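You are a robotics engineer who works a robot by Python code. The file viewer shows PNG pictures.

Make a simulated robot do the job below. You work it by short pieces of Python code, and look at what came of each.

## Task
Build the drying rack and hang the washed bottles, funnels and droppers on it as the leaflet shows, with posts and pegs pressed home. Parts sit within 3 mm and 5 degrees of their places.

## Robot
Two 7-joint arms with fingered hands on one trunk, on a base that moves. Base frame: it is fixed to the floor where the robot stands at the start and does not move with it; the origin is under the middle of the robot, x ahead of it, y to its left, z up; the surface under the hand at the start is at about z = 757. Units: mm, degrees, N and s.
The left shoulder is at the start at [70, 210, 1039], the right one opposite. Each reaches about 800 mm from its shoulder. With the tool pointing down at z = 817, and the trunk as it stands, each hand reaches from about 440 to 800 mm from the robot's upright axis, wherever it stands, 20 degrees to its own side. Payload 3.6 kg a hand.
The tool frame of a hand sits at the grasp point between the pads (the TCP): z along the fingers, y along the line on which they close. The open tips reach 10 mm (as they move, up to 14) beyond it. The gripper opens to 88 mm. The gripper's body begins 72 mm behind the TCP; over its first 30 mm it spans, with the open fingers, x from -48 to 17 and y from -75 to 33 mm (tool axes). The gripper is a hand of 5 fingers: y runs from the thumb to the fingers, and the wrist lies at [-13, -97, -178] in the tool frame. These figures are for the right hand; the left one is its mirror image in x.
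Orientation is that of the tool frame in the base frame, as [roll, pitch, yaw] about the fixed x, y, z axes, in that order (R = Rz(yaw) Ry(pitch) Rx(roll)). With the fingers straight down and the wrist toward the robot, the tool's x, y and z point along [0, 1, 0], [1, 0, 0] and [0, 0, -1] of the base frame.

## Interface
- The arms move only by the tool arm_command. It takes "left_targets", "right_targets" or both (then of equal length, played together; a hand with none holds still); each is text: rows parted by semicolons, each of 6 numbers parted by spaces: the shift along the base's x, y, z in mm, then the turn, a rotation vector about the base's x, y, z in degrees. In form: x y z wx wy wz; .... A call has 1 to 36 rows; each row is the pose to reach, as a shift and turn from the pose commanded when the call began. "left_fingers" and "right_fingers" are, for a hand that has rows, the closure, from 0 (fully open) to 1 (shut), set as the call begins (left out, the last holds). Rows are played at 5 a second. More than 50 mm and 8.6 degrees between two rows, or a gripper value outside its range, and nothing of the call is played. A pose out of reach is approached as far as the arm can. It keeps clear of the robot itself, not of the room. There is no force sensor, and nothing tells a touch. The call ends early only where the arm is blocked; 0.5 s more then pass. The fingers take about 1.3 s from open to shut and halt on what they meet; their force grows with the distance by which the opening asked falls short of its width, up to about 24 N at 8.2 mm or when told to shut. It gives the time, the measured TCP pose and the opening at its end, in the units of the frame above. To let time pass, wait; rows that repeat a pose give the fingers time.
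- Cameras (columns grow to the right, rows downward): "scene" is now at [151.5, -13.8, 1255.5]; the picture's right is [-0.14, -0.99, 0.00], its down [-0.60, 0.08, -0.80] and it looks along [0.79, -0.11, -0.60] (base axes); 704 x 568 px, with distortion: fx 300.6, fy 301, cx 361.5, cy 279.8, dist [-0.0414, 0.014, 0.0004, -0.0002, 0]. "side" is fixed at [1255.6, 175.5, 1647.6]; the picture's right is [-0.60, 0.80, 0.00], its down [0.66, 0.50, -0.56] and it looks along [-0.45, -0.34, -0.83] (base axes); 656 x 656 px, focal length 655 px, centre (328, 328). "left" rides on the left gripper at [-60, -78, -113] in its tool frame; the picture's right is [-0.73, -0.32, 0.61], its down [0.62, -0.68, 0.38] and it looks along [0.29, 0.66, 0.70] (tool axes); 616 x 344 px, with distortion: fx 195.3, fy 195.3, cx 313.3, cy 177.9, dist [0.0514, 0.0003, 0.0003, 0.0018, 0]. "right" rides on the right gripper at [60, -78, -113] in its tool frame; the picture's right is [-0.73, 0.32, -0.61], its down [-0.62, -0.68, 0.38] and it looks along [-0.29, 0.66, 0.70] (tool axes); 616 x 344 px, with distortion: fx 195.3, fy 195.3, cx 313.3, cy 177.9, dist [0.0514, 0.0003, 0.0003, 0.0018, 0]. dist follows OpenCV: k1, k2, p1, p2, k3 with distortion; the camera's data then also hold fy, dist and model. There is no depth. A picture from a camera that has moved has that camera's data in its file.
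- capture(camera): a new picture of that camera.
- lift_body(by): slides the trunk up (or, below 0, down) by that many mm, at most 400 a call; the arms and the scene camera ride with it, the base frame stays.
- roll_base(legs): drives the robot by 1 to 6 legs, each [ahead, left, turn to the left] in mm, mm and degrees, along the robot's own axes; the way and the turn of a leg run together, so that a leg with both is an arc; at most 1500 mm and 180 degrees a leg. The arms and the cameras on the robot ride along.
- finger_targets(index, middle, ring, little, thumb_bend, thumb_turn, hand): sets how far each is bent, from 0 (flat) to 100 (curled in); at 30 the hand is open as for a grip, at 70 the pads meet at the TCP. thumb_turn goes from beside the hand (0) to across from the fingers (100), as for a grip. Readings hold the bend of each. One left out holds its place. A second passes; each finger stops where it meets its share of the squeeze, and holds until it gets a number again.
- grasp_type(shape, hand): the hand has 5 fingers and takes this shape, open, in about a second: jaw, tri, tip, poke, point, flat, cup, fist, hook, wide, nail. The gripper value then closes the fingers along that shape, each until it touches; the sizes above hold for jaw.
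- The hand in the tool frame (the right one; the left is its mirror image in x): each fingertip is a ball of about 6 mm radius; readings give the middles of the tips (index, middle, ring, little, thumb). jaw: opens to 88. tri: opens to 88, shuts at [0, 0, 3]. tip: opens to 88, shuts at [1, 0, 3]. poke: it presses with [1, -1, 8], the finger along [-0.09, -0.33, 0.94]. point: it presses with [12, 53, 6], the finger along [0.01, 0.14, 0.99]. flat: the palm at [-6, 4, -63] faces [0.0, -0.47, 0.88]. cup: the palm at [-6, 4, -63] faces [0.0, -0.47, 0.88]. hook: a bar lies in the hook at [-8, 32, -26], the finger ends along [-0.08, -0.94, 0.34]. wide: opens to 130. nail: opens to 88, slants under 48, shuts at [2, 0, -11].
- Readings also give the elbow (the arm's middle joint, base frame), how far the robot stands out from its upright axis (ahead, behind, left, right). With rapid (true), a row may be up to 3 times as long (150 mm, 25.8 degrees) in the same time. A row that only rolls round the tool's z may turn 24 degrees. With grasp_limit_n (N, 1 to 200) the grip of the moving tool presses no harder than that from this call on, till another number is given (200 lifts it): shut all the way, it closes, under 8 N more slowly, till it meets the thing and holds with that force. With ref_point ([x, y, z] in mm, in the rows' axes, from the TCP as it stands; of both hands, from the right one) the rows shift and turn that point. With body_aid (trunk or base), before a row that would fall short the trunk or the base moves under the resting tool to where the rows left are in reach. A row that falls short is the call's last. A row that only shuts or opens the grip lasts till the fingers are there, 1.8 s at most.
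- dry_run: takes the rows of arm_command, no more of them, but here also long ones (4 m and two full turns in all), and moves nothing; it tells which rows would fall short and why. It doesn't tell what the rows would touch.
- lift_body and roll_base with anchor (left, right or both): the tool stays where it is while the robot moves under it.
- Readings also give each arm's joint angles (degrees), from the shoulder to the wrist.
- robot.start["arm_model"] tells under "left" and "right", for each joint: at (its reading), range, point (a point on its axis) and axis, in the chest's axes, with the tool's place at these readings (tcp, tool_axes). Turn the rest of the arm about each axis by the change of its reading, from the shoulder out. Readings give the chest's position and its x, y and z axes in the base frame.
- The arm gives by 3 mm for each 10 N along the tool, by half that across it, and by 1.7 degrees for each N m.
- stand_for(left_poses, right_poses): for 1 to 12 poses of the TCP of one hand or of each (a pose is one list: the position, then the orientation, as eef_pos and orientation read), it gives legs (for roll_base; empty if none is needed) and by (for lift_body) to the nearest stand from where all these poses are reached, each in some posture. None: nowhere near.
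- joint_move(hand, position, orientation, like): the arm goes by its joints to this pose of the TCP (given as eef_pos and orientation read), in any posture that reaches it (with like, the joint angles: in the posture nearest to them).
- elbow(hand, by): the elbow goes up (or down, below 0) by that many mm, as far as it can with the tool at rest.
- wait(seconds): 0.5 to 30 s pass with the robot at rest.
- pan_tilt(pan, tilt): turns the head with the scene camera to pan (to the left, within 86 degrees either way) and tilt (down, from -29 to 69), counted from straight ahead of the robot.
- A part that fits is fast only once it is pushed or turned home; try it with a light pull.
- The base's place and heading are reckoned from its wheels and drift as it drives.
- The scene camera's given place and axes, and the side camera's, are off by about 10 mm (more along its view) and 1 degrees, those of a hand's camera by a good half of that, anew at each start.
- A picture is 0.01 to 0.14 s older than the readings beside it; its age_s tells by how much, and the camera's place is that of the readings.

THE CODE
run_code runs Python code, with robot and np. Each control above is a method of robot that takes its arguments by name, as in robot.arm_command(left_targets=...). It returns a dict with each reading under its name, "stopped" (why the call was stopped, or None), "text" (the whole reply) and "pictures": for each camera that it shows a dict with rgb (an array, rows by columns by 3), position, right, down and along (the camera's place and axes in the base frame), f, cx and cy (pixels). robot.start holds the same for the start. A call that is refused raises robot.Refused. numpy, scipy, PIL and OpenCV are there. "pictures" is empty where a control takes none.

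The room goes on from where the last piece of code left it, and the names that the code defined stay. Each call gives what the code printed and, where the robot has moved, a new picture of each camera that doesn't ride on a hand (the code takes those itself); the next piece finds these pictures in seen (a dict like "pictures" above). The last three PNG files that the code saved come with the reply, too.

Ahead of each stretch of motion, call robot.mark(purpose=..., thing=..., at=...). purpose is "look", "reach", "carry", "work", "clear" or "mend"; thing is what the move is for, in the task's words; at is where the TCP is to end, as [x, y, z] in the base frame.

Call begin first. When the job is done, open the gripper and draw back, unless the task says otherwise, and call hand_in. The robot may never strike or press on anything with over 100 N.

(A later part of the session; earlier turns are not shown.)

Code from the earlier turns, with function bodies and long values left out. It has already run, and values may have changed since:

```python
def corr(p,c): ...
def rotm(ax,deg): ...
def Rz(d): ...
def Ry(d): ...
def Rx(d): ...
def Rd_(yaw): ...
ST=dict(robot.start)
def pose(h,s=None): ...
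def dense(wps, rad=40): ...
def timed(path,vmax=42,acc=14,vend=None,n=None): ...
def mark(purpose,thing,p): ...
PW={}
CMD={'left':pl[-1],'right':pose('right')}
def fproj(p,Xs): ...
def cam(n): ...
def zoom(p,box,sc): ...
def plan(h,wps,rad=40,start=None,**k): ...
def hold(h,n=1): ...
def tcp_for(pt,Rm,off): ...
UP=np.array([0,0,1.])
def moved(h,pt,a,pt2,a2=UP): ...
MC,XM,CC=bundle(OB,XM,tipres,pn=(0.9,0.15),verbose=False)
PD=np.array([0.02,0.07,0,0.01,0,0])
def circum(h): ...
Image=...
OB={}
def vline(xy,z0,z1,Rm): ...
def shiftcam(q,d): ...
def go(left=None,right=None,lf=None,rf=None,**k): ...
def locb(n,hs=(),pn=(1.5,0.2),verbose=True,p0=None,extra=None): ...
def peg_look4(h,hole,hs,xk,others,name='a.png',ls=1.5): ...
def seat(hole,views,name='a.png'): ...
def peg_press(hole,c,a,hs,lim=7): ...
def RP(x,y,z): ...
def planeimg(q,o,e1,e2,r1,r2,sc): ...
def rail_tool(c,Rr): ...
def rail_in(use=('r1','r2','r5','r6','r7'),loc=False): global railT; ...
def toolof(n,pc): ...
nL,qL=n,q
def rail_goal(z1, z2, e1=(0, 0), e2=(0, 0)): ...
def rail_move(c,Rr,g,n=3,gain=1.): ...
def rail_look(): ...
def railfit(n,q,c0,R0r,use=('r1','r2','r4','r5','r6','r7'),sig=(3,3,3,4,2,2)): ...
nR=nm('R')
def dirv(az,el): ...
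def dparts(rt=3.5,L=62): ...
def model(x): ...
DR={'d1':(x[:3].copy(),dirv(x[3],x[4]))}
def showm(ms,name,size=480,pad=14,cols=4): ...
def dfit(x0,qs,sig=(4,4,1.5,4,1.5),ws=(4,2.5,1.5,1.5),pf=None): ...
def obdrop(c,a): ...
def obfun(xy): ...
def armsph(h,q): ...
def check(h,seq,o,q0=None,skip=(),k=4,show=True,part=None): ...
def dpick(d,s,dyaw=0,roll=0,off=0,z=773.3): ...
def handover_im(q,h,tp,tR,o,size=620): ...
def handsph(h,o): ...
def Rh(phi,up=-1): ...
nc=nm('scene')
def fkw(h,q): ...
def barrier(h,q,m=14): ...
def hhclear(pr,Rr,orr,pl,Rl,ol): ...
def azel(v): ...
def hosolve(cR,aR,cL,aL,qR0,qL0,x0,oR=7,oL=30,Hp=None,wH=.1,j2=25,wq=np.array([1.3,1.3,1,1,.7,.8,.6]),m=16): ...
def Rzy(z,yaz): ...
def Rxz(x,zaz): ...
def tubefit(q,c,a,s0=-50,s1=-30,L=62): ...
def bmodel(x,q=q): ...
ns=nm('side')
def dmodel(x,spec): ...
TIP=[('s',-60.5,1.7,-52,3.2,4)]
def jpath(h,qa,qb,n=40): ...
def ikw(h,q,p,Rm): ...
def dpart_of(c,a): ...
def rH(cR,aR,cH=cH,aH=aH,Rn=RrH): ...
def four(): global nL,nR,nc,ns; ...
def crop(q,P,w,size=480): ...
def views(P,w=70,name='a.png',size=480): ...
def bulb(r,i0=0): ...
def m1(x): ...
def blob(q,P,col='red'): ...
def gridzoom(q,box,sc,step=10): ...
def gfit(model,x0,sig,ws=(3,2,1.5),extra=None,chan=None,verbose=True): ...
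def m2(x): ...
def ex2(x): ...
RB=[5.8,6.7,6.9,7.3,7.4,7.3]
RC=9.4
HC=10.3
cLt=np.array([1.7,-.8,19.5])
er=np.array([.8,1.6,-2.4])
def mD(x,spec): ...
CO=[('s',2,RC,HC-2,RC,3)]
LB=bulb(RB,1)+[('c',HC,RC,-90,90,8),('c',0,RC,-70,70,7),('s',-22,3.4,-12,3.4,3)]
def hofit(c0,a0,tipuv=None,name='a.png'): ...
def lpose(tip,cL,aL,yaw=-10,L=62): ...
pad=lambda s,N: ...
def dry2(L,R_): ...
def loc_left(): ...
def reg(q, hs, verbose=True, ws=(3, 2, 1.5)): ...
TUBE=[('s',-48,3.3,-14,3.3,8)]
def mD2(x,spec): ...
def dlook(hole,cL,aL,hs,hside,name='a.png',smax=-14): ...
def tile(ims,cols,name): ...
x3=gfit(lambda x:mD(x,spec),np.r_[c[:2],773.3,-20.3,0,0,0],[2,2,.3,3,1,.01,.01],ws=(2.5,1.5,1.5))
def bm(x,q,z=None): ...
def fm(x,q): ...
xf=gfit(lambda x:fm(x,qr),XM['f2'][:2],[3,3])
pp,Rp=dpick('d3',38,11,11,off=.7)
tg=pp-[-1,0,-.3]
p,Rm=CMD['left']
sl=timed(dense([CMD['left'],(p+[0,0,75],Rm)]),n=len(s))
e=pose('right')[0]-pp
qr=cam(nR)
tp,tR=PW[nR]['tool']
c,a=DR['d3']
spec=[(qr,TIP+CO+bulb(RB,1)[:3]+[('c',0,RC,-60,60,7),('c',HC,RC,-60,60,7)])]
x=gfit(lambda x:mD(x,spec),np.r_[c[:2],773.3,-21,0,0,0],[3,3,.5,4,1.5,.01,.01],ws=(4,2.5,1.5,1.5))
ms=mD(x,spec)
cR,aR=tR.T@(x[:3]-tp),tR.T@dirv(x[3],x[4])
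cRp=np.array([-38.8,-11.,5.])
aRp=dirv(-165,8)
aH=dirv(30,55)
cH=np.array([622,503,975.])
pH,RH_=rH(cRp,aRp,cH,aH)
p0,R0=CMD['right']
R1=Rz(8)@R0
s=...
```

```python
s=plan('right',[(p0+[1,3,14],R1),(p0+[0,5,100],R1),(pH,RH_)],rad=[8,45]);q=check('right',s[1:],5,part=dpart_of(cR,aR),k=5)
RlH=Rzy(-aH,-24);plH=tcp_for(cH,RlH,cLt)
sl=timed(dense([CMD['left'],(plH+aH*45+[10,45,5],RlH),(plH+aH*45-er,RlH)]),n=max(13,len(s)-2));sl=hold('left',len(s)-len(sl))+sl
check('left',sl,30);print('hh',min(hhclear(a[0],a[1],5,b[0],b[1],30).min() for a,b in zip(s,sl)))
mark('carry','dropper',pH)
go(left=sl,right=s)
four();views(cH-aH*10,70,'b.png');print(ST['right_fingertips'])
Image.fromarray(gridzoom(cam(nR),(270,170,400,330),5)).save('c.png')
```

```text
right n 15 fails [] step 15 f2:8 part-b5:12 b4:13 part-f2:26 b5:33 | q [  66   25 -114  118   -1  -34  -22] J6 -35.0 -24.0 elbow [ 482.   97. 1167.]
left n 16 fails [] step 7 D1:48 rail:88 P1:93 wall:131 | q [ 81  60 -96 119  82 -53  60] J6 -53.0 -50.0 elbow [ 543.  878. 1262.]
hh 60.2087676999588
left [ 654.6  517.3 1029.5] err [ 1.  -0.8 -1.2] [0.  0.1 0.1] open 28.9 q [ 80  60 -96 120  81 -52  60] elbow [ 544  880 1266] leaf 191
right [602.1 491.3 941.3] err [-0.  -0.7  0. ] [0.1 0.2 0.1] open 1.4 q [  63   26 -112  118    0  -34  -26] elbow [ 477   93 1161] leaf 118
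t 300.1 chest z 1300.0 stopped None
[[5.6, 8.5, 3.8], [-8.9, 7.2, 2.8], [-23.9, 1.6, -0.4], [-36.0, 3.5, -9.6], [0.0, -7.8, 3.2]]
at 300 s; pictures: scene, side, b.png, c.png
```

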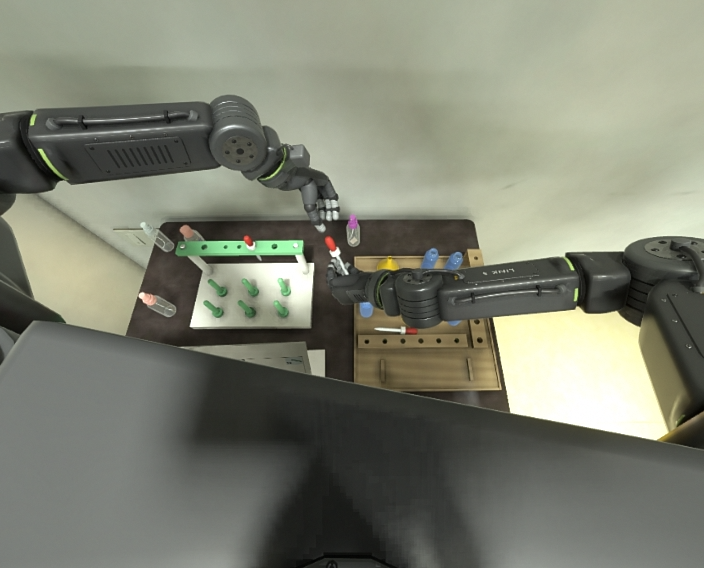

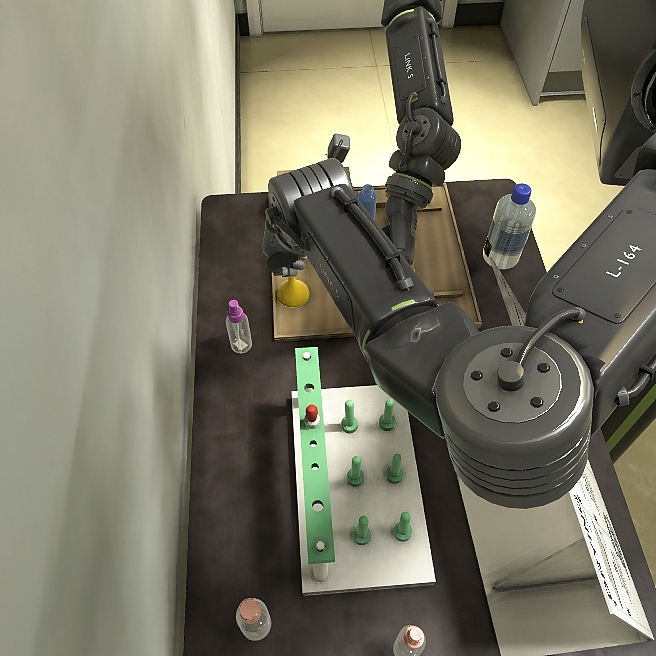

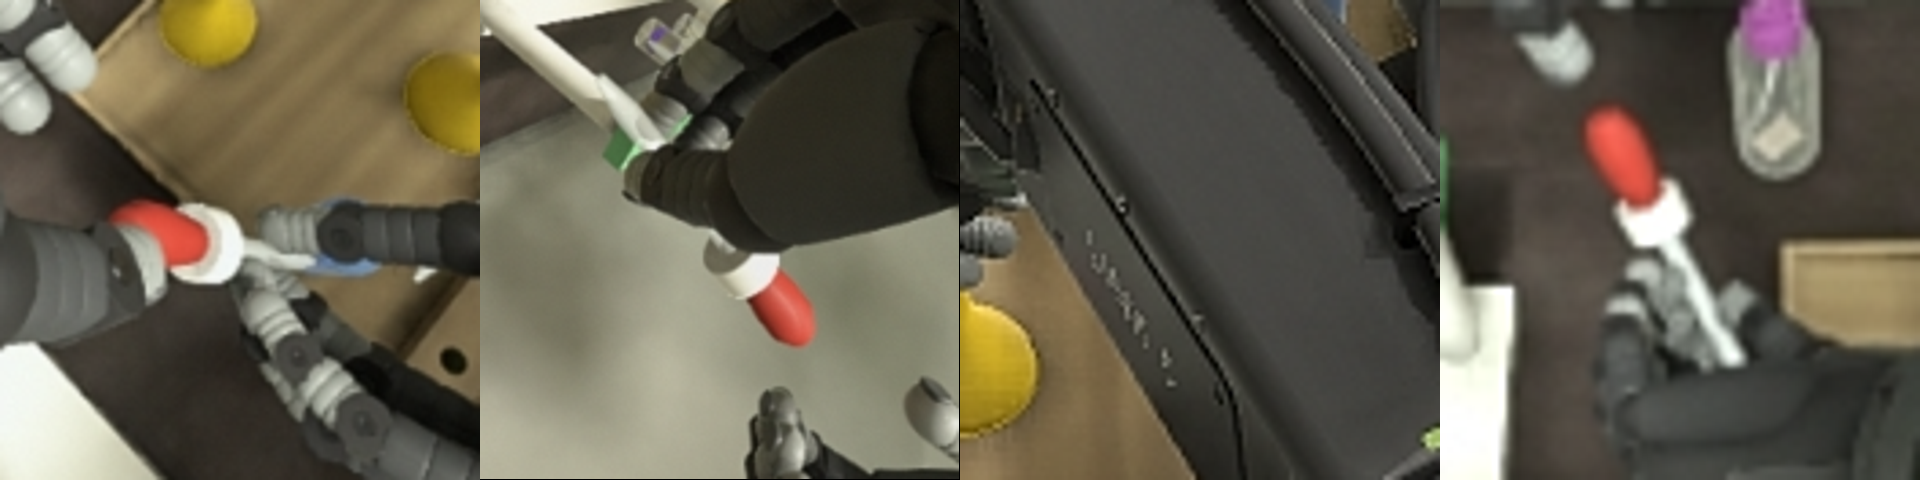

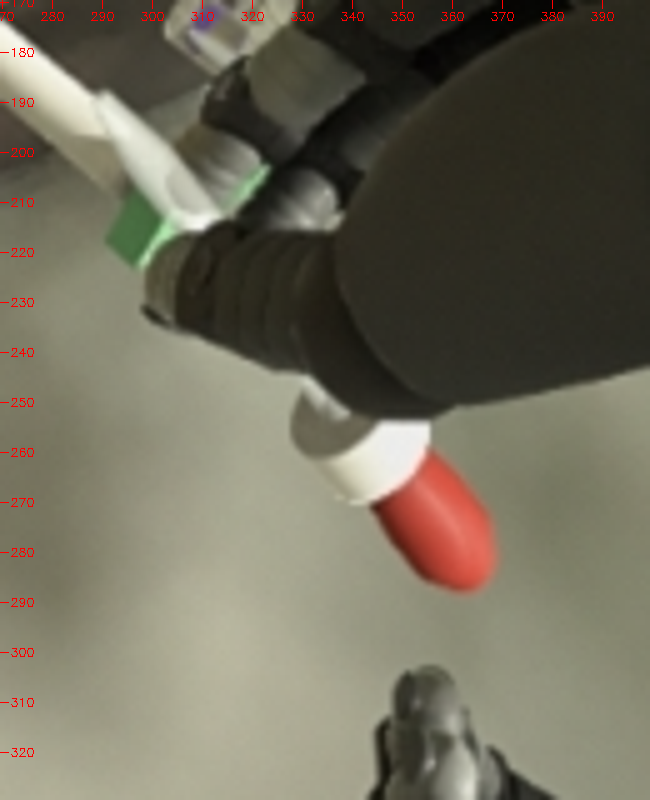

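```python
def hofit(c0,a0,tipuv=None,name='a.png',Lp=None,wl=2,sg=(4,6)):
    qL_,qR_,qc_=cam(nL),cam(nR),cam(nc);spec=[(qL_,Lp or LB),(qR_,bulb(RB,1)+[('s',2,RC,8,RC,3,1),('c',0,RC,-60,30,6),('c',HC,RC,-60,50,7)]),(qc_,bulb(RB,0)+[('s',-30,3.4,-6,3.4,5)])];Pb=c0+a0*26;bl,br,bc=[blob(q,Pb)[0] for q in(qL_,qR_,qc_)];tp,tR=PW[nR]['tool']
    def ex(x):
        a=dirv(x[3],x[4]);qq=shiftcam(qR_,x[7:9]);r=[(fproj(qq,x[:3]+27*a)[0]-br)/2,(fproj(qL_,x[:3]+26.5*a)[0]-bl)/wl,(fproj(shiftcam(qc_,x[9:11]),x[:3]+26*a)[0]-bc)/1.,(tR.T@(x[:3]-39*a-tp)-[0,0,1])/[3,1.5,3]]
        if tipuv is not None: r.append((fproj(qq,x[:3]-62*a)[0]-tipuv)/.8)
        return np.concatenate(r)
    x=gfit(lambda x:mD(x,spec),np.r_[c0,azel(a0),0,0,0,0,.8,2],[sg[0]]*3+[sg[1]]*2+[.01,.01,1.2,1.2,2,2],extra=ex,ws=(3,2,1.5,1.5))
    showm(mD(x,spec),name,600);c,a=x[:3],dirv(x[3],x[4])
    print('in right',tR.T@(c-tp),azel(tR.T@a));tp,tR=PW[nL]['tool'];print('in left',tR.T@(c-tp),tR.T@a,'grip pt',tR.T@(c+16.5*a-tp))
    return c,a
tp,tR=PW[nR]['tool']
cD,aD=hofit(tp+tR@[-37.5,-5,8],tR@dirv(-171,8),[289.7,188.5],Lp=[('c',HC,RC,-120,120,10),('c',0,RC,-70,70,7)],wl=4)
```

```text
fit [622.24 507.07 969.85  39.65  51.52   0.     0.    -0.52   1.71   1.27   2.21] +- [0.15 0.18 0.87 0.38 0.59] med 0.19 inl 0.85 ex [-0.9 -1.2 -1.   0.4 -1.1 -2.1  0.4  0.2  0.4  1.   1.1]
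in right [-36.9  -5.3   8.6] [-172.   10.]
in left [10.2 -0.7 67.9] [ 0.1 -0.  -1. ] grip pt [12.  -1.4 51.5]
at 300 s; pictures: a.png
```

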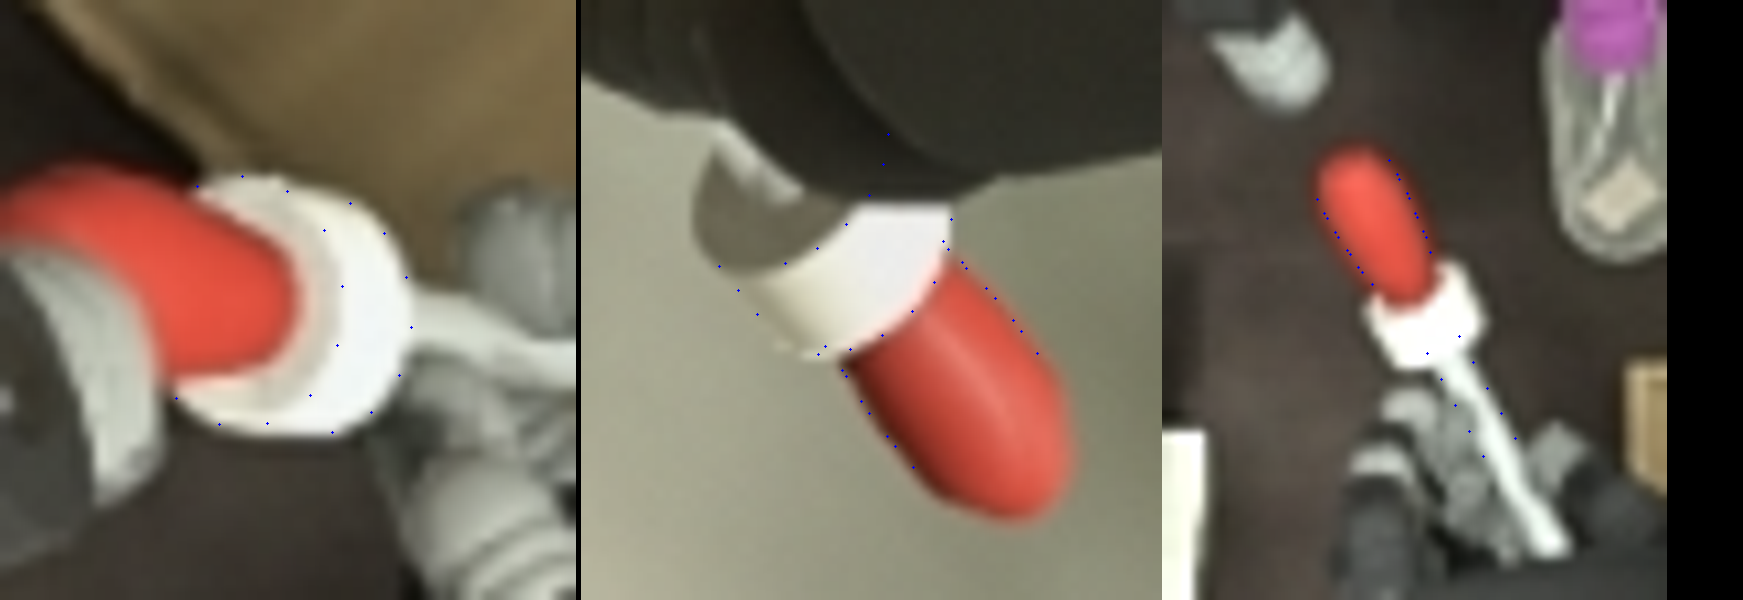

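```python
def creep(c,a,deg):
    tp,tR=pose('right');g=c-38*a;ax=np.cross(a,tR[:,2]);Rr=rotm(ax/np.linalg.norm(ax),deg);return g+Rr@(c-g),Rr@a
c2,a2=creep(cD,aD,2)
cLt=np.array([1.0,0,19.5]);Rl=Rzy(-a2,-24);pl=tcp_for(c2,Rl,cLt)
print('hh',hhclear(*pose('right'),5,pl,Rl,30).min())
er=np.array([.9,.8,-2.])
s=plan('left',[(pl+a2*30-er,Rl),(pl-er,Rl)],rad=15,vmax=25,acc=10);check('left',s,30)
mark('reach','dropper',pl)
go(left=s)
four();cD,aD=hofit(c2,a2,[289.7,188.5])
```

```text
hh 10.41665918707817
left n 6 fails [] step 4 rail:70 P1:73 D1:128 spray:136 | q [ 71  62 -98 119  76 -40  62] J6 -51.0 -40.0 elbow [ 528.  887. 1242.]
left [632.1 514.2 984.2] err [ 0.   0.7 -2.2] [ 0.  -0.2 -0.3] open 28.9 q [  74   62 -100  120   76  -39   62] elbow [ 529  887 1246] leaf 167
t 301.7 chest z 1296.0 stopped None
fit [622.25 507.71 968.96  39.86  51.5    0.    -0.    -0.85   0.5   -1.09  -0.85] +- [0.11 0.21 0.77 0.29 0.44] med 0.25 inl 0.78 ex [-1.1 -1.5 -0.6 -0.3 -0.5 -1.   0.5  0.8  0.6  1.1  2.2]
in right [-36.6  -4.3   9.2] [-172.   10.]
in left [ 1.3 -0.4 19.2] [-0. -0. -1.] grip pt [ 1.  -0.9  2.8]
at 302 s; pictures: scene, side, a.png
```

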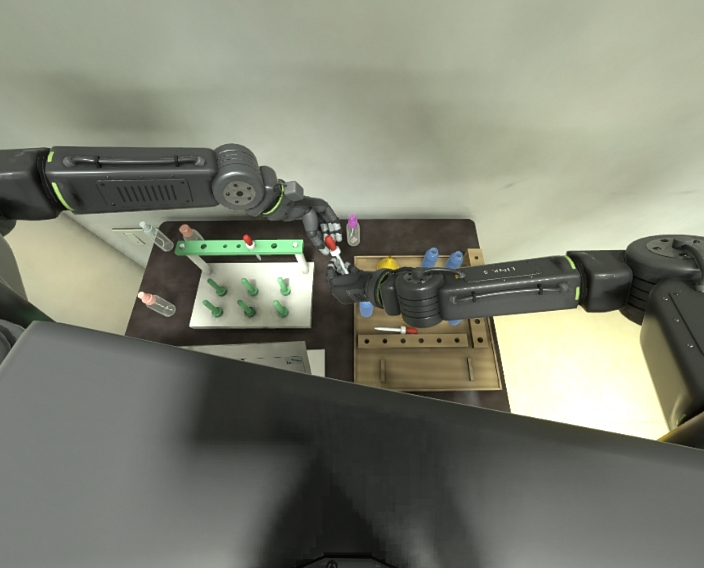

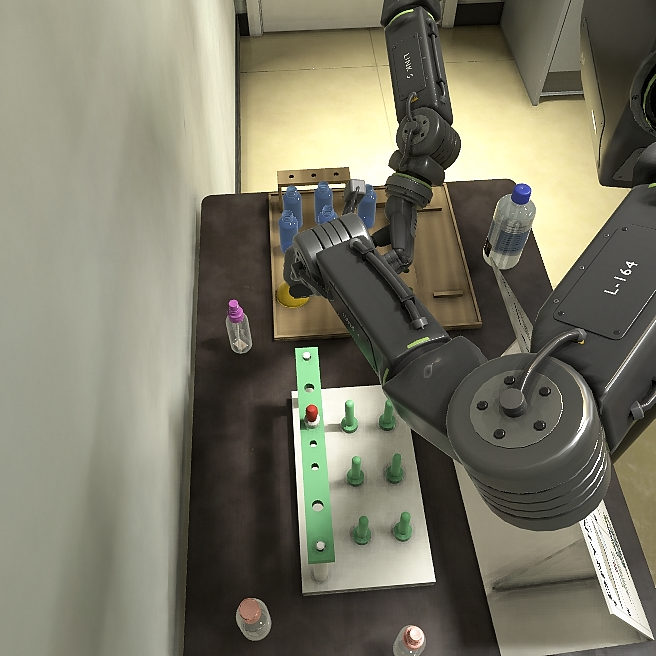

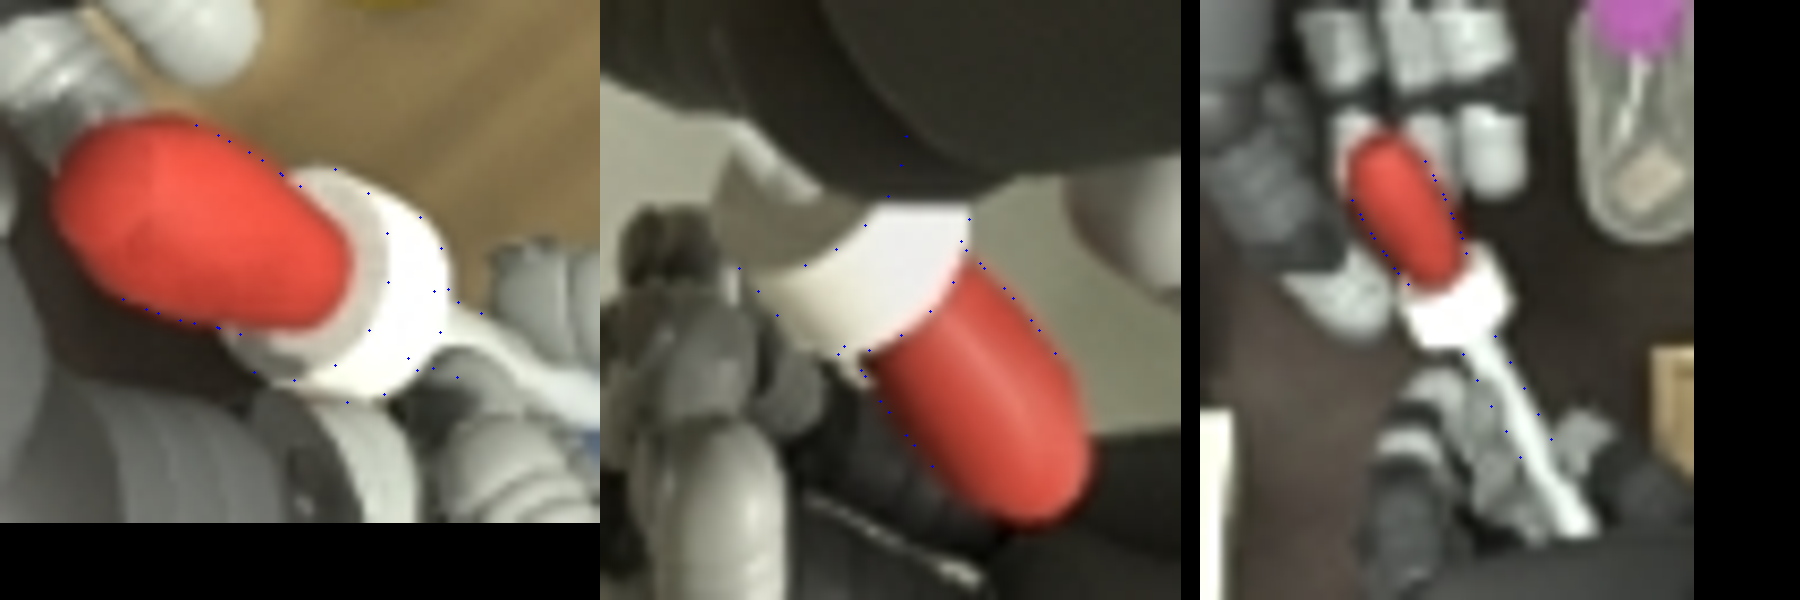

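```python
go(left=hold('left',1),lf=1.0,grasp_limit_n=6)
cc,rr=circum('left');print(ST['left_fingertips'],cc,rr)
assert 9.8<rr<12 and np.linalg.norm(cc-[.5,0])<2.5
mark('clear','dropper',CMD['right'][0])
go(right=hold('right',1),rf=0.76)
def leftfit(c0,a0,name='a.png'):
    four();qL_,qR_,qc_=cam(nL),cam(nR),cam(nc);tp,tR=PW[nL]['tool'];cc=circum('left')[0]
    spec=[(qL_,TUBE+TIP+[('c',0,RC,-70,20,5)]),(qR_,[('s',-48,3.4,-36,3.4,4),('c',HC,RC,-50,50,6)]),(qc_,[('s',-40,3.4,-6,3.4,7)])]
    x=gfit(lambda x:mD(x,spec),np.r_[c0,azel(a0),0,0,0,0,0,0],[2,2,2,4,4,.01,.01,1.2,1.2,2,2],extra=lambda x:(tR.T@(x[:3]+17*dirv(x[3],x[4])-tp)-[cc[0],cc[1]-.5,2.5])/[1,1,1.5],ws=(4,2.5,1.5,1.5))
    showm(mD(x,spec),name,600);c,a=x[:3],dirv(x[3],x[4]);cL,aL=tR.T@(c-tp),tR.T@a;print('in left',cL,aL,'tip',cL-62*aL);return cL,aL
cL,aL=leftfit(cD,aD)
```

```text
left [631.9 514.3 984. ] err [-0.2  0.7 -2.4] [ 0.  -0.2 -0.2] open 4.3 q [  73   62 -100  120   76  -39   62] elbow [ 529  887 1246] leaf 166
t 303.1 chest z 1296.0 stopped None
[[-5.2, 9.6, 3.6], [9.7, 7.9, 3.0], [23.3, 3.3, 0.7], [35.4, 5.8, -9.5], [-0.1, -9.7, 2.5]] [1.4 1. ] 10.811511186323473
right [602.3 491.2 941.2] err [ 0.2 -0.8 -0.1] [0.1 0.2 0.1] open 18.8 q [  64   26 -112  118    1  -34  -26] elbow [ 474   92 1161] leaf 118
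t 304.7 chest z 1296.0 stopped None
fit [623.18 507.36 968.47  35.86  50.28   0.     0.    -0.45   0.8   -0.75   0.42] +- [0.12 0.23 0.75 0.28 0.31] med 0.10 inl 0.91 ex [ 0.3  0.5 -0.5]
in left [ 1.4  0.9 18.8] [-0.  0. -1.] tip [ 2.9 -0.3 80.7]
at 305 s; pictures: scene, side, a.png
```

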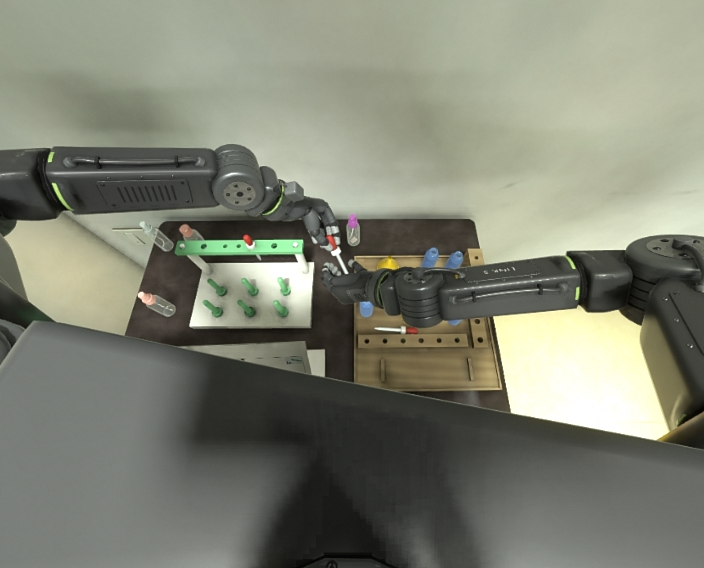

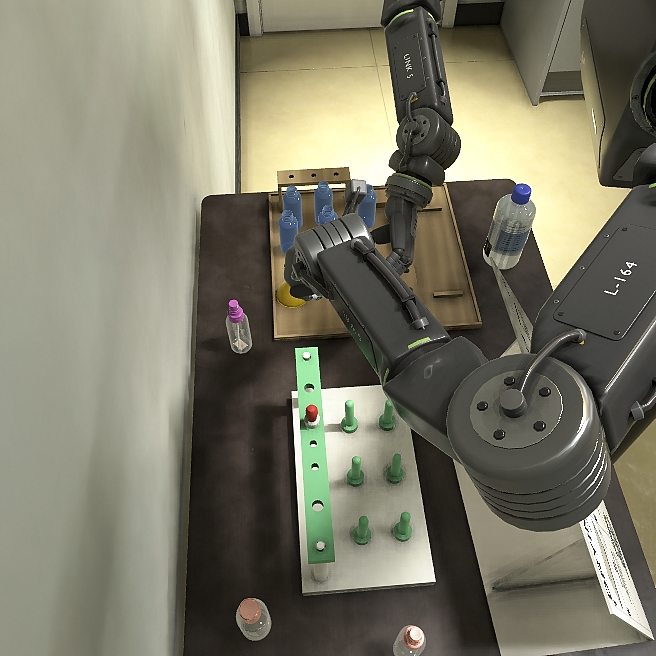

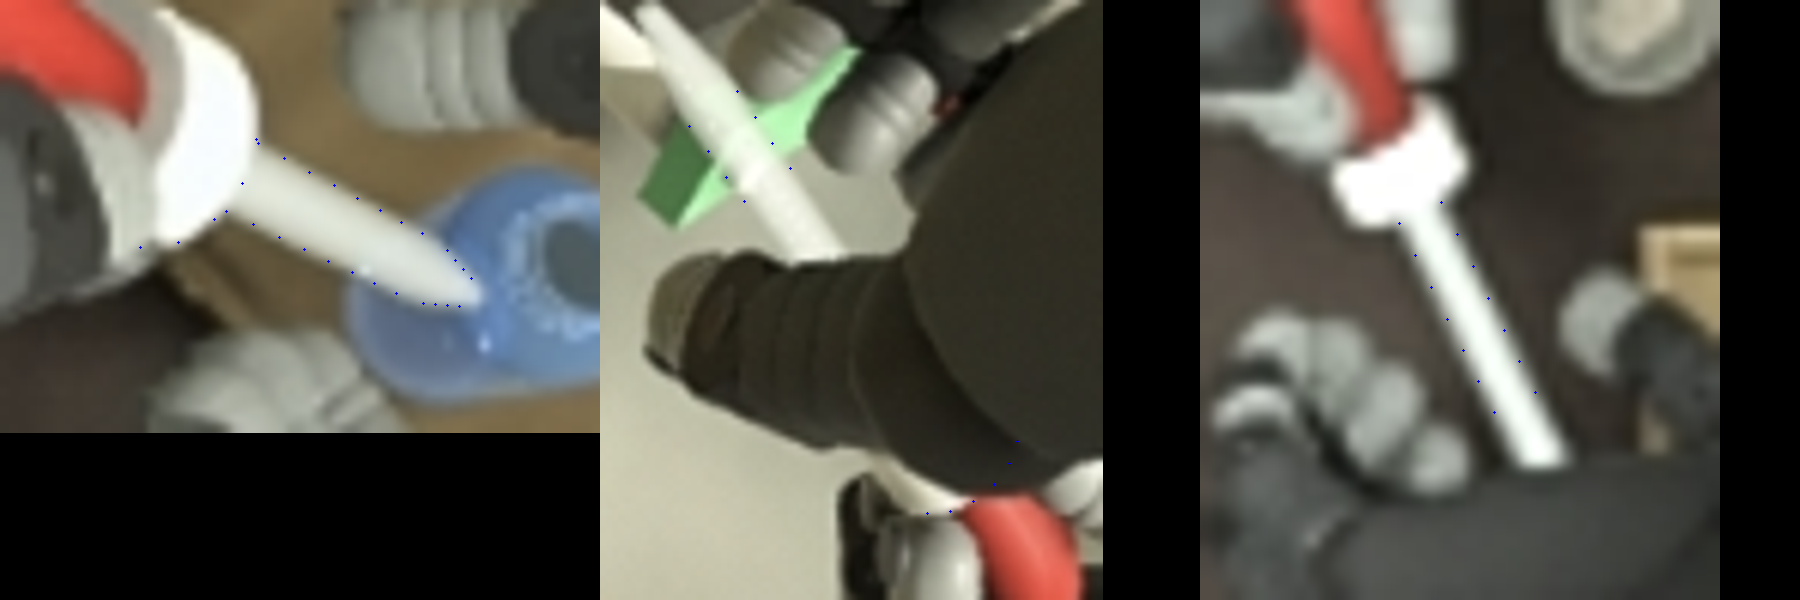

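```python
c,a=DR['d1'];colc=c+5*a;print(colc,OB['holder'][:2],len(OB['holder']))
Rq=Rd_(6)@Rx(4)
def tipat(P,Rm,t=(-9,6,3)): return tcp_for(P,Rm,t)
pq=tipat([colc[0]-9,colc[1],786.5],Rq);print(pq)
p0,R0=CMD['right']
sR=plan('right',[(p0-R0[:,2]*38,R0),(pq+[20,45,135],Rd_(25)),(pq+[0,0,38],Rq)],rad=[20,60])
q=check('right',sR,20,k=5);q2=check('right',[(pq+[0,0,15],Rq),(pq,Rq),(pq+[18,0,0],Rq)],0,q0=q,k=5)
DRs=DR['d1'];DR['d1']=(c+[9,0,0],a)
for roll in(0,5,10):
    pp,Rp=dpick('d1',38,11,roll,off=3);check('right',vline(pp,pp[2]+15,pp[2],Rp),18,q0=q2,skip=('d1',),k=4)
DR['d1']=DRs
ph,Rh_=lpose(XM['D2']+[0,0,10],cL,aL);ph=ph-[.3,1.,-2]
pl0,Rl0=CMD['left']
sL=hold('left',3)+plan('left',[(pl0+[8,28,28],Rl0),(ph+[-22,-45,62],Rh_),(ph+[-3,0,45],Rh_),(ph,Rh_)],rad=35)
check('left',sL,12,part=dpart_of(cL,aL));check('left',vline(ph,ph[2],ph[2]-73,Rh_),28,q0=check('left',sL,12,show=False))
def sepcheck(sR,sL,Pd,oR=20,n=9):
    N=max(len(sL),len(sR))
    for a_,b_ in list(zip(pad(sR,N),pad(sL,N)))[:n]:
        S=handsph('right',oR);D=np.linalg.norm((b_[0]+Pd[:,:3]@b_[1].T)[:,None]-(a_[0]+S[:,:3]@a_[1].T)[None],axis=2)-Pd[:,3][:,None]-S[:,3][None]
        print('%.0f/%.0f'%(D.min(),hhclear(*a_,oR,*b_,12).min()),end=' ')
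    print()
sepcheck(sR,sL,dpart_of(cL,aL));dry2(sL,sR+[(pq,Rq)])
```

```text
[520.5 360.  773.7] [(np.float64(497.0952380952381), np.int64(225), 15, 765, 779), (np.float64(496.9809523809524), np.int64(237), 15, 765, 779)] 20
[504.9 368.3 789.9]
right n 23 fails [] step 5 f1:22 d1:34 holder:39 b6:44 arm-water:56 | q [ 11  34 -71 121  -7 -74  61] J6 -79.0 -35.0 elbow [ 280.   92. 1034.]
right n 3 fails [] step 5 f1:-7 d1:-4 holder:1 arm-water:32 b6:43 | q [ 12  31 -71 111  -7 -67  62] J6 -70.0 -67.0 elbow [ 288.  103. 1028.]
right n 8 fails [] step 6 holder:0 b6:7 f1:12 arm-water:23 | q [ 12  25 -73 104 -14 -64  64] J6 -66.0 -64.0 elbow [ 294.  133. 1014.]
right n 8 fails [] step 7 holder:2 b6:5 f1:11 arm-water:37 | q [ 14  24 -72 104  -7 -67  60] J6 -70.0 -67.0 elbow [ 306.  136. 1015.]
right n 8 fails [] step 8 holder:3 b6:3 f1:10 arm-water:50 | q [ 16  23 -72 102   0 -70  58] J6 -73.0 -70.0 elbow [ 318.  140. 1017.]
left n 15 fails [] step 7 part-rail:13 part-D1:17 D1:45 part-P1:65 | q [  77   92 -105  133   35  -46   65] J6 -60.0 -40.0 elbow [ 396.  963. 1285.]
left n 8 fails [] step 3 rail:11 D1:11 H2:66 P2:89 | q [  70   85 -111  124   17  -40   80] J6 -46.0 -40.0 elbow [ 429.  952. 1267.]
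6/22 21/36 28/42 28/46 30/61 50/84 79/103 106/126 137/152 
DRY: every row is in reach
at 305 s; pictures: scene, side
```

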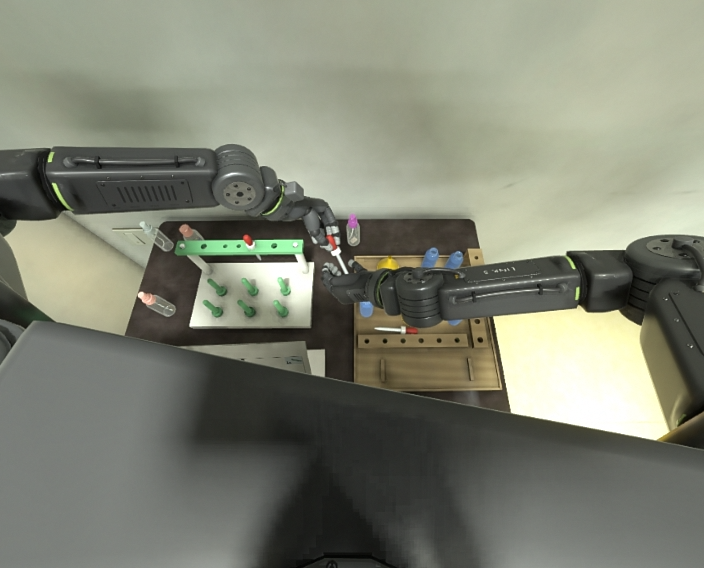

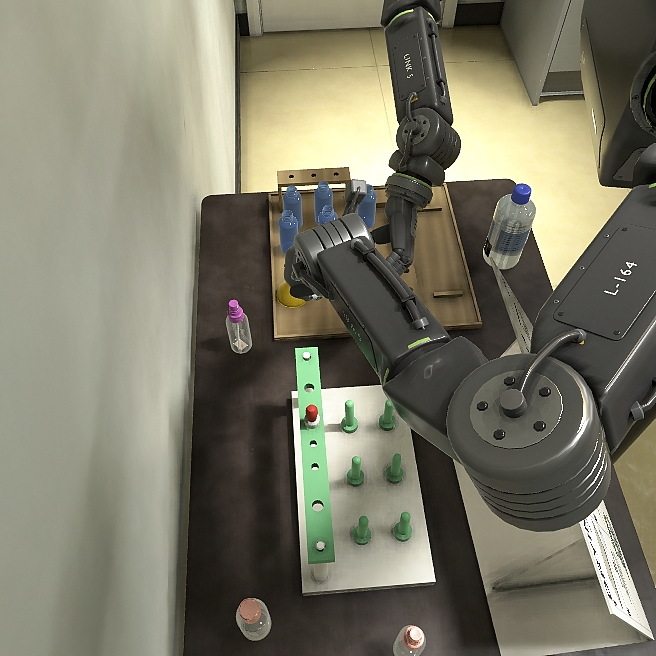

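```python
for yaw,roll in((6,0),(6,-6),(-5,0),(-10,0),(-15,0),(-10,-5),(-20,3)):
    Rq=Rd_(yaw)@Rx(roll);pq=tipat([colc[0]-9,colc[1]+1.5,786.5],Rq);print(yaw,roll,end=' ')
    check('right',[(pq+[0,0,38],Rq),(pq+[0,0,15],Rq),(pq,Rq),(pq+[9,0,0],Rq),(pq+[18,0,0],Rq)],0,q0=q,k=4,skip=('d1',))
```

```text
6 0 right n 5 fails [] step 6 f1:-5 holder:1 arm-water:21 water:37 | q [ 10  32 -72 111 -14 -64  64] J6 -71.0 -64.0 elbow [ 280.  102. 1028.]
6 -6 right n 5 fails [] step 15 f1:-1 holder:-0 arm-water:1 water:16 | q [  8  33 -73 111 -23 -60  69] J6 -67.0 -60.0 elbow [ 266.  100. 1027.]
-5 0 right n 5 fails [] step 11 f1:1 holder:1 arm-water:13 water:42 | q [  8  28 -70 110 -18 -72  72] J6 -78.0 -72.0 elbow [ 273.  122. 1017.]
-10 0 right n 5 fails [] step 14 holder:1 f1:4 arm-water:10 water:46 | q [  5  25 -67 109 -21 -74  73] J6 -81.0 -74.0 elbow [ 264.  137. 1010.]
-15 0 right n 5 fails [] step 19 holder:1 arm-water:1 f1:5 b6:48 | q [ -3  20 -58 108 -26 -74  69] J6 -81.0 -74.0 elbow [235. 168. 999.]
-10 -5 right n 5 fails [] step 20 arm-water:-3 holder:-0 f1:7 water:32 | q [  5  26 -70 108 -28 -73  78] J6 -79.0 -73.0 elbow [ 262.  133. 1011.]
-20 3 right n 5 fails [] step 23 arm-water:1 holder:1 f1:4 b6:50 | q [-10  12 -47 107 -28 -74  62] J6 -81.0 -74.0 elbow [210. 211. 993.]
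at 305 s; pictures: none, as the robot has not moved
```

```python
for yaw in(70,80,90):
    Rq=Rd_(yaw);pq=tipat([colc[0]-9,colc[1],786.5],Rq)
    sR=plan('right',[(p0-R0[:,2]*38,R0),(pq+[20,45,130],Rq),(pq+[0,0,38],Rq)],rad=[20,60])
    q=check('right',sR,20,k=3);q2=check('right',[(pq+[0,0,15],Rq),(pq,Rq),(pq+[9,0,0],Rq),(pq+[18,0,0],Rq)],0,q0=q,k=5,skip=('d1',))
    DR['d1']=(c+[9,0,0],a);pp,Rp=dpick('d1',35,11,6,off=3);DR['d1']=DRs
    s=plan('right',[(pq+[18,3,25],Rq),(pp+[-8,-8,45],Rp),(pp+[0,0,20],Rp),(pp,Rp)],start=(pq+[18,0,0],Rq),rad=12)
    check('right',s,18,q0=q2,skip=('d1',),k=5)
```

```text
right n 18 fails [] step 5 f1:25 d1:34 holder:39 | q [  49   46 -103  115   40  -30    3] J6 -47.0 -30.0 elbow [ 379.   21. 1137.]
right n 4 fails [] step 5 holder:1 f1:3 water:43 b6:51 b1:54 | q [  49   41 -106  104   44  -24    0] J6 -28.0 -24.0 elbow [ 394.   39. 1126.]
right n 13 fails [] step 9 holder:2 b6:7 f1:8 arm-water:46 b1:61 | q [ 18  25 -77 104  -4 -68  64] J6 -73.0 -26.0 elbow [ 322.  128. 1023.]
right n 17 fails [] step 6 f1:29 d1:34 holder:39 | q [  58   43 -113  112   55  -25  -12] J6 -43.0 -25.0 elbow [ 410.   26. 1160.]
right n 4 fails [] step 4 holder:1 f1:7 b6:48 b1:49 arm-b1:53 | q [  59   38 -117  101   62  -18  -18] J6 -22.0 -18.0 elbow [ 429.   47. 1151.]
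right n 15 fails [] step 10 holder:2 b6:7 f1:8 arm-water:47 b1:56 | q [ 19  26 -78 104  -4 -68  65] J6 -73.0 -20.0 elbow [ 326.  126. 1025.]
right n 16 fails [] step 9 f1:34 d1:34 holder:39 | q [  68   38 -123  109   74  -20  -31] J6 -41.0 -20.0 elbow [ 444.   38. 1186.]
right n 4 fails [] step 5 holder:1 f1:9 b6:43 b1:46 arm-b1:50 | q [  66   33 -125   98   89  -16  -46] J6 -18.0 -15.0 elbow [ 456.   61. 1170.]
right n 16 fails [] step 18 holder:2 b6:7 f1:8 arm-water:52 b1:53 | q [ 22  26 -81 104  -3 -68  68] J6 -73.0 -16.0 elbow [ 337.  122. 1030.]
at 305 s; pictures: none, as the robot has not moved
```

```python
Rq=Rd_(80);pq=tipat([colc[0]-9,colc[1],786.5],Rq)
sR=plan('right',[(p0-R0[:,2]*38,R0),(pq+[20,45,130],Rq),(pq+[0,0,38],Rq)],rad=[20,60])
sepcheck(sR,sL,dpart_of(cL,aL))
mark('carry','dropper',ph)
go(left=sL,right=sR)
c2,a2,cL,aL=dlook('D2',cL,aL,['F1','D2','D3'],None)
views(XM['D2']+[0,0,25],60,'b.png')
```

```text
6/21 20/36 29/44 29/50 33/69 59/95 89/117 118/143 151/172 
left [672.2 725.4 998. ] err [ 0.4  0.1 -2.3] [-0.3  0.1  0.1] open 4.0 q [  72   92 -100  132   35  -45   65] elbow [ 393  963 1286] leaf 144
right [501.5 356.6 827.8] err [-0.1  0.9  0.3] [-0.1  0.2  0. ] open 18.9 q [  59   43 -113  112   56  -25  -12] elbow [ 409   25 1164] leaf 222
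t 308.8 chest z 1297.0 stopped None
fit [672.64 725.53 978.9   -2.48  -1.34] +- [0.22 0.18 0.4  0.27 0.25] med 0.20 inl 0.80 ex [ 0.1 -0.2 -1.1]
tip-hole [ 1.7 -0.   9.5] collar-hole [-1.  -1.5 71.4] tilt [-2.5 -1.3] in left [ 0.5  0.7 18.9] [ 4.1  2.  80.7] cam-read [-0.6  0.3 -0.3]
at 309 s; pictures: scene, side, a.png, b.png
```

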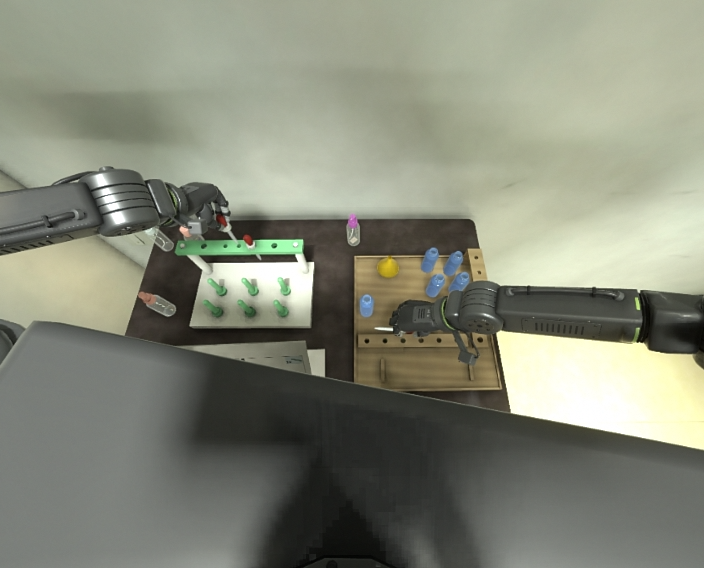

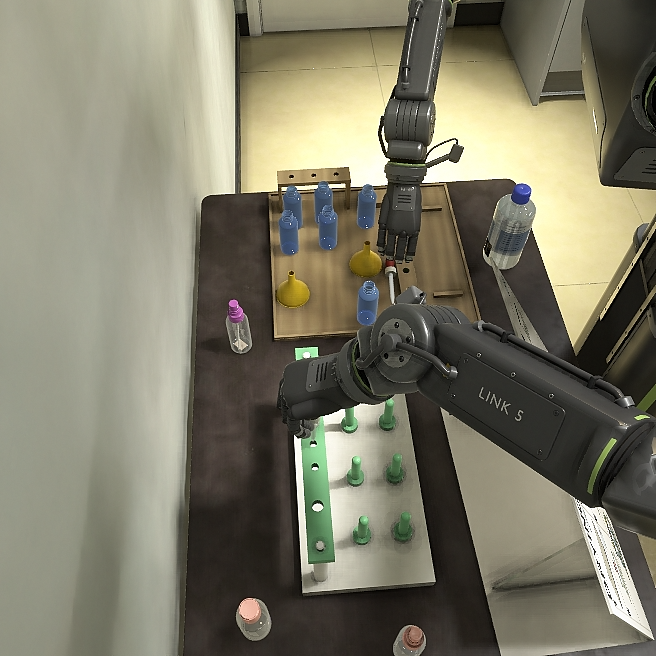

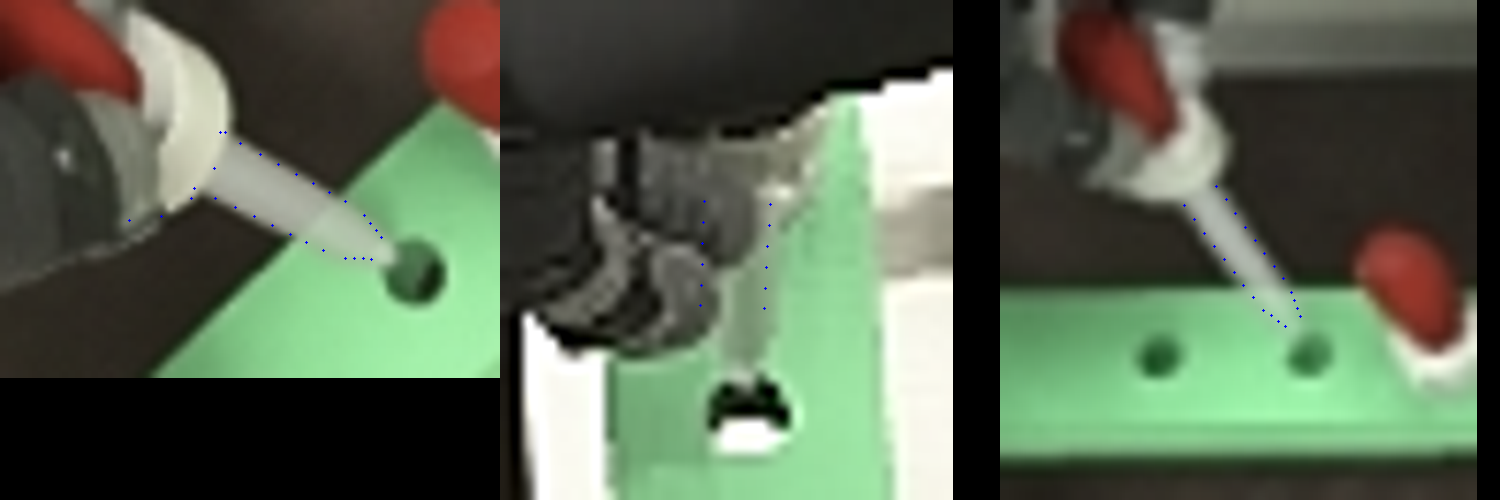

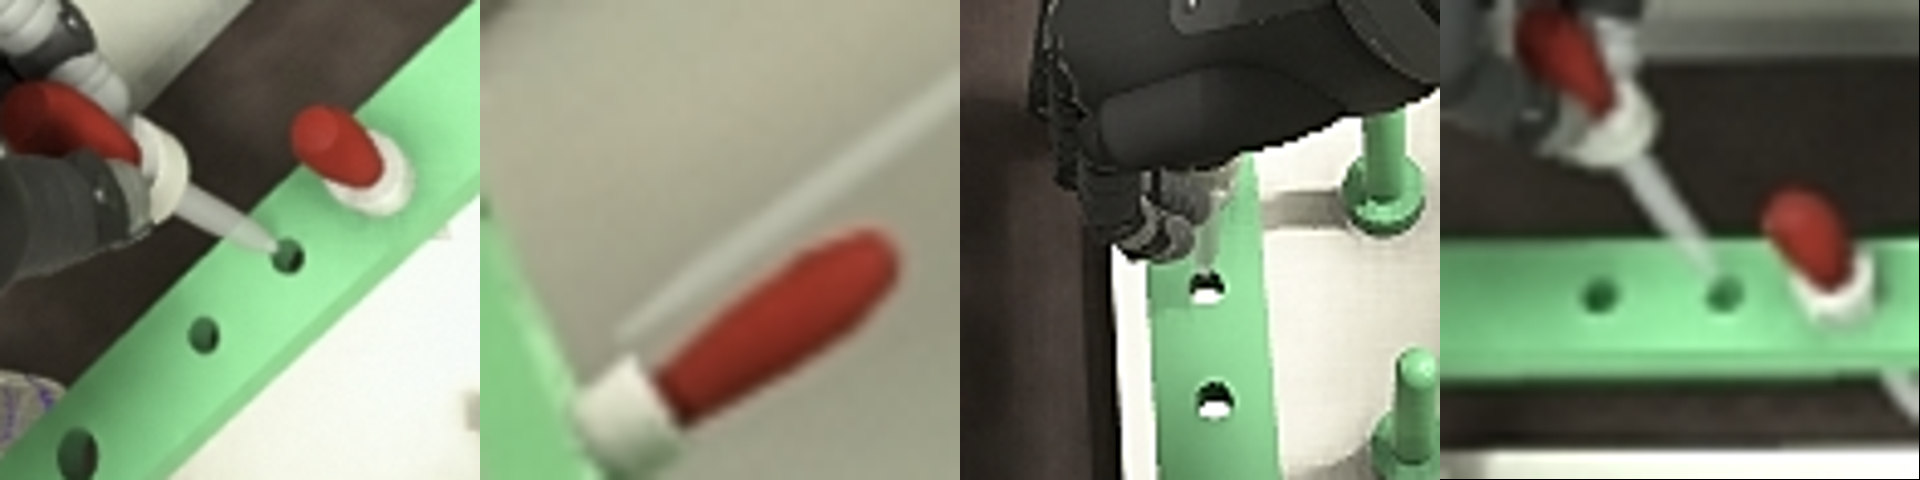

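```python
tip=XM['D2']+[.8,-.5,9.5];a2=np.array([-.03,-.015,1]);a2/=np.linalg.norm(a2)
tg=moved('left',tip,a2,XM['D2']+[0,-.5,0.5])
go(left=[(tg[0]+[0,0,5],tg[1]),tg])
c2,a2,cL,aL=dlook('D2',cL,aL,['F1','D3'],None)
```

```text
left [673.  726.7 989.7] err [-0.6  0.2 -1.6] [0.  0.  0.1] open 4.1 q [  72   91 -101  131   37  -44   64] elbow [ 401  959 1285] leaf 143
t 309.5 chest z 1297.0 stopped None
fit [673.57 726.29 969.08  -0.37  -0.87] +- [0.21 0.18 0.4  0.28 0.25] med 0.31 inl 0.83 ex [ 0.4  0.5 -0.3]
tip-hole [ 0.4  0.2 -0.4] collar-hole [-0.  -0.7 61.6] tilt [-0.4 -0.9] in left [ 0.8  1.1 19.7] [ 4.3  1.8 81.6] cam-read [-0.3 -0.2 -0.9]
at 309 s; pictures: scene, side, a.png
```

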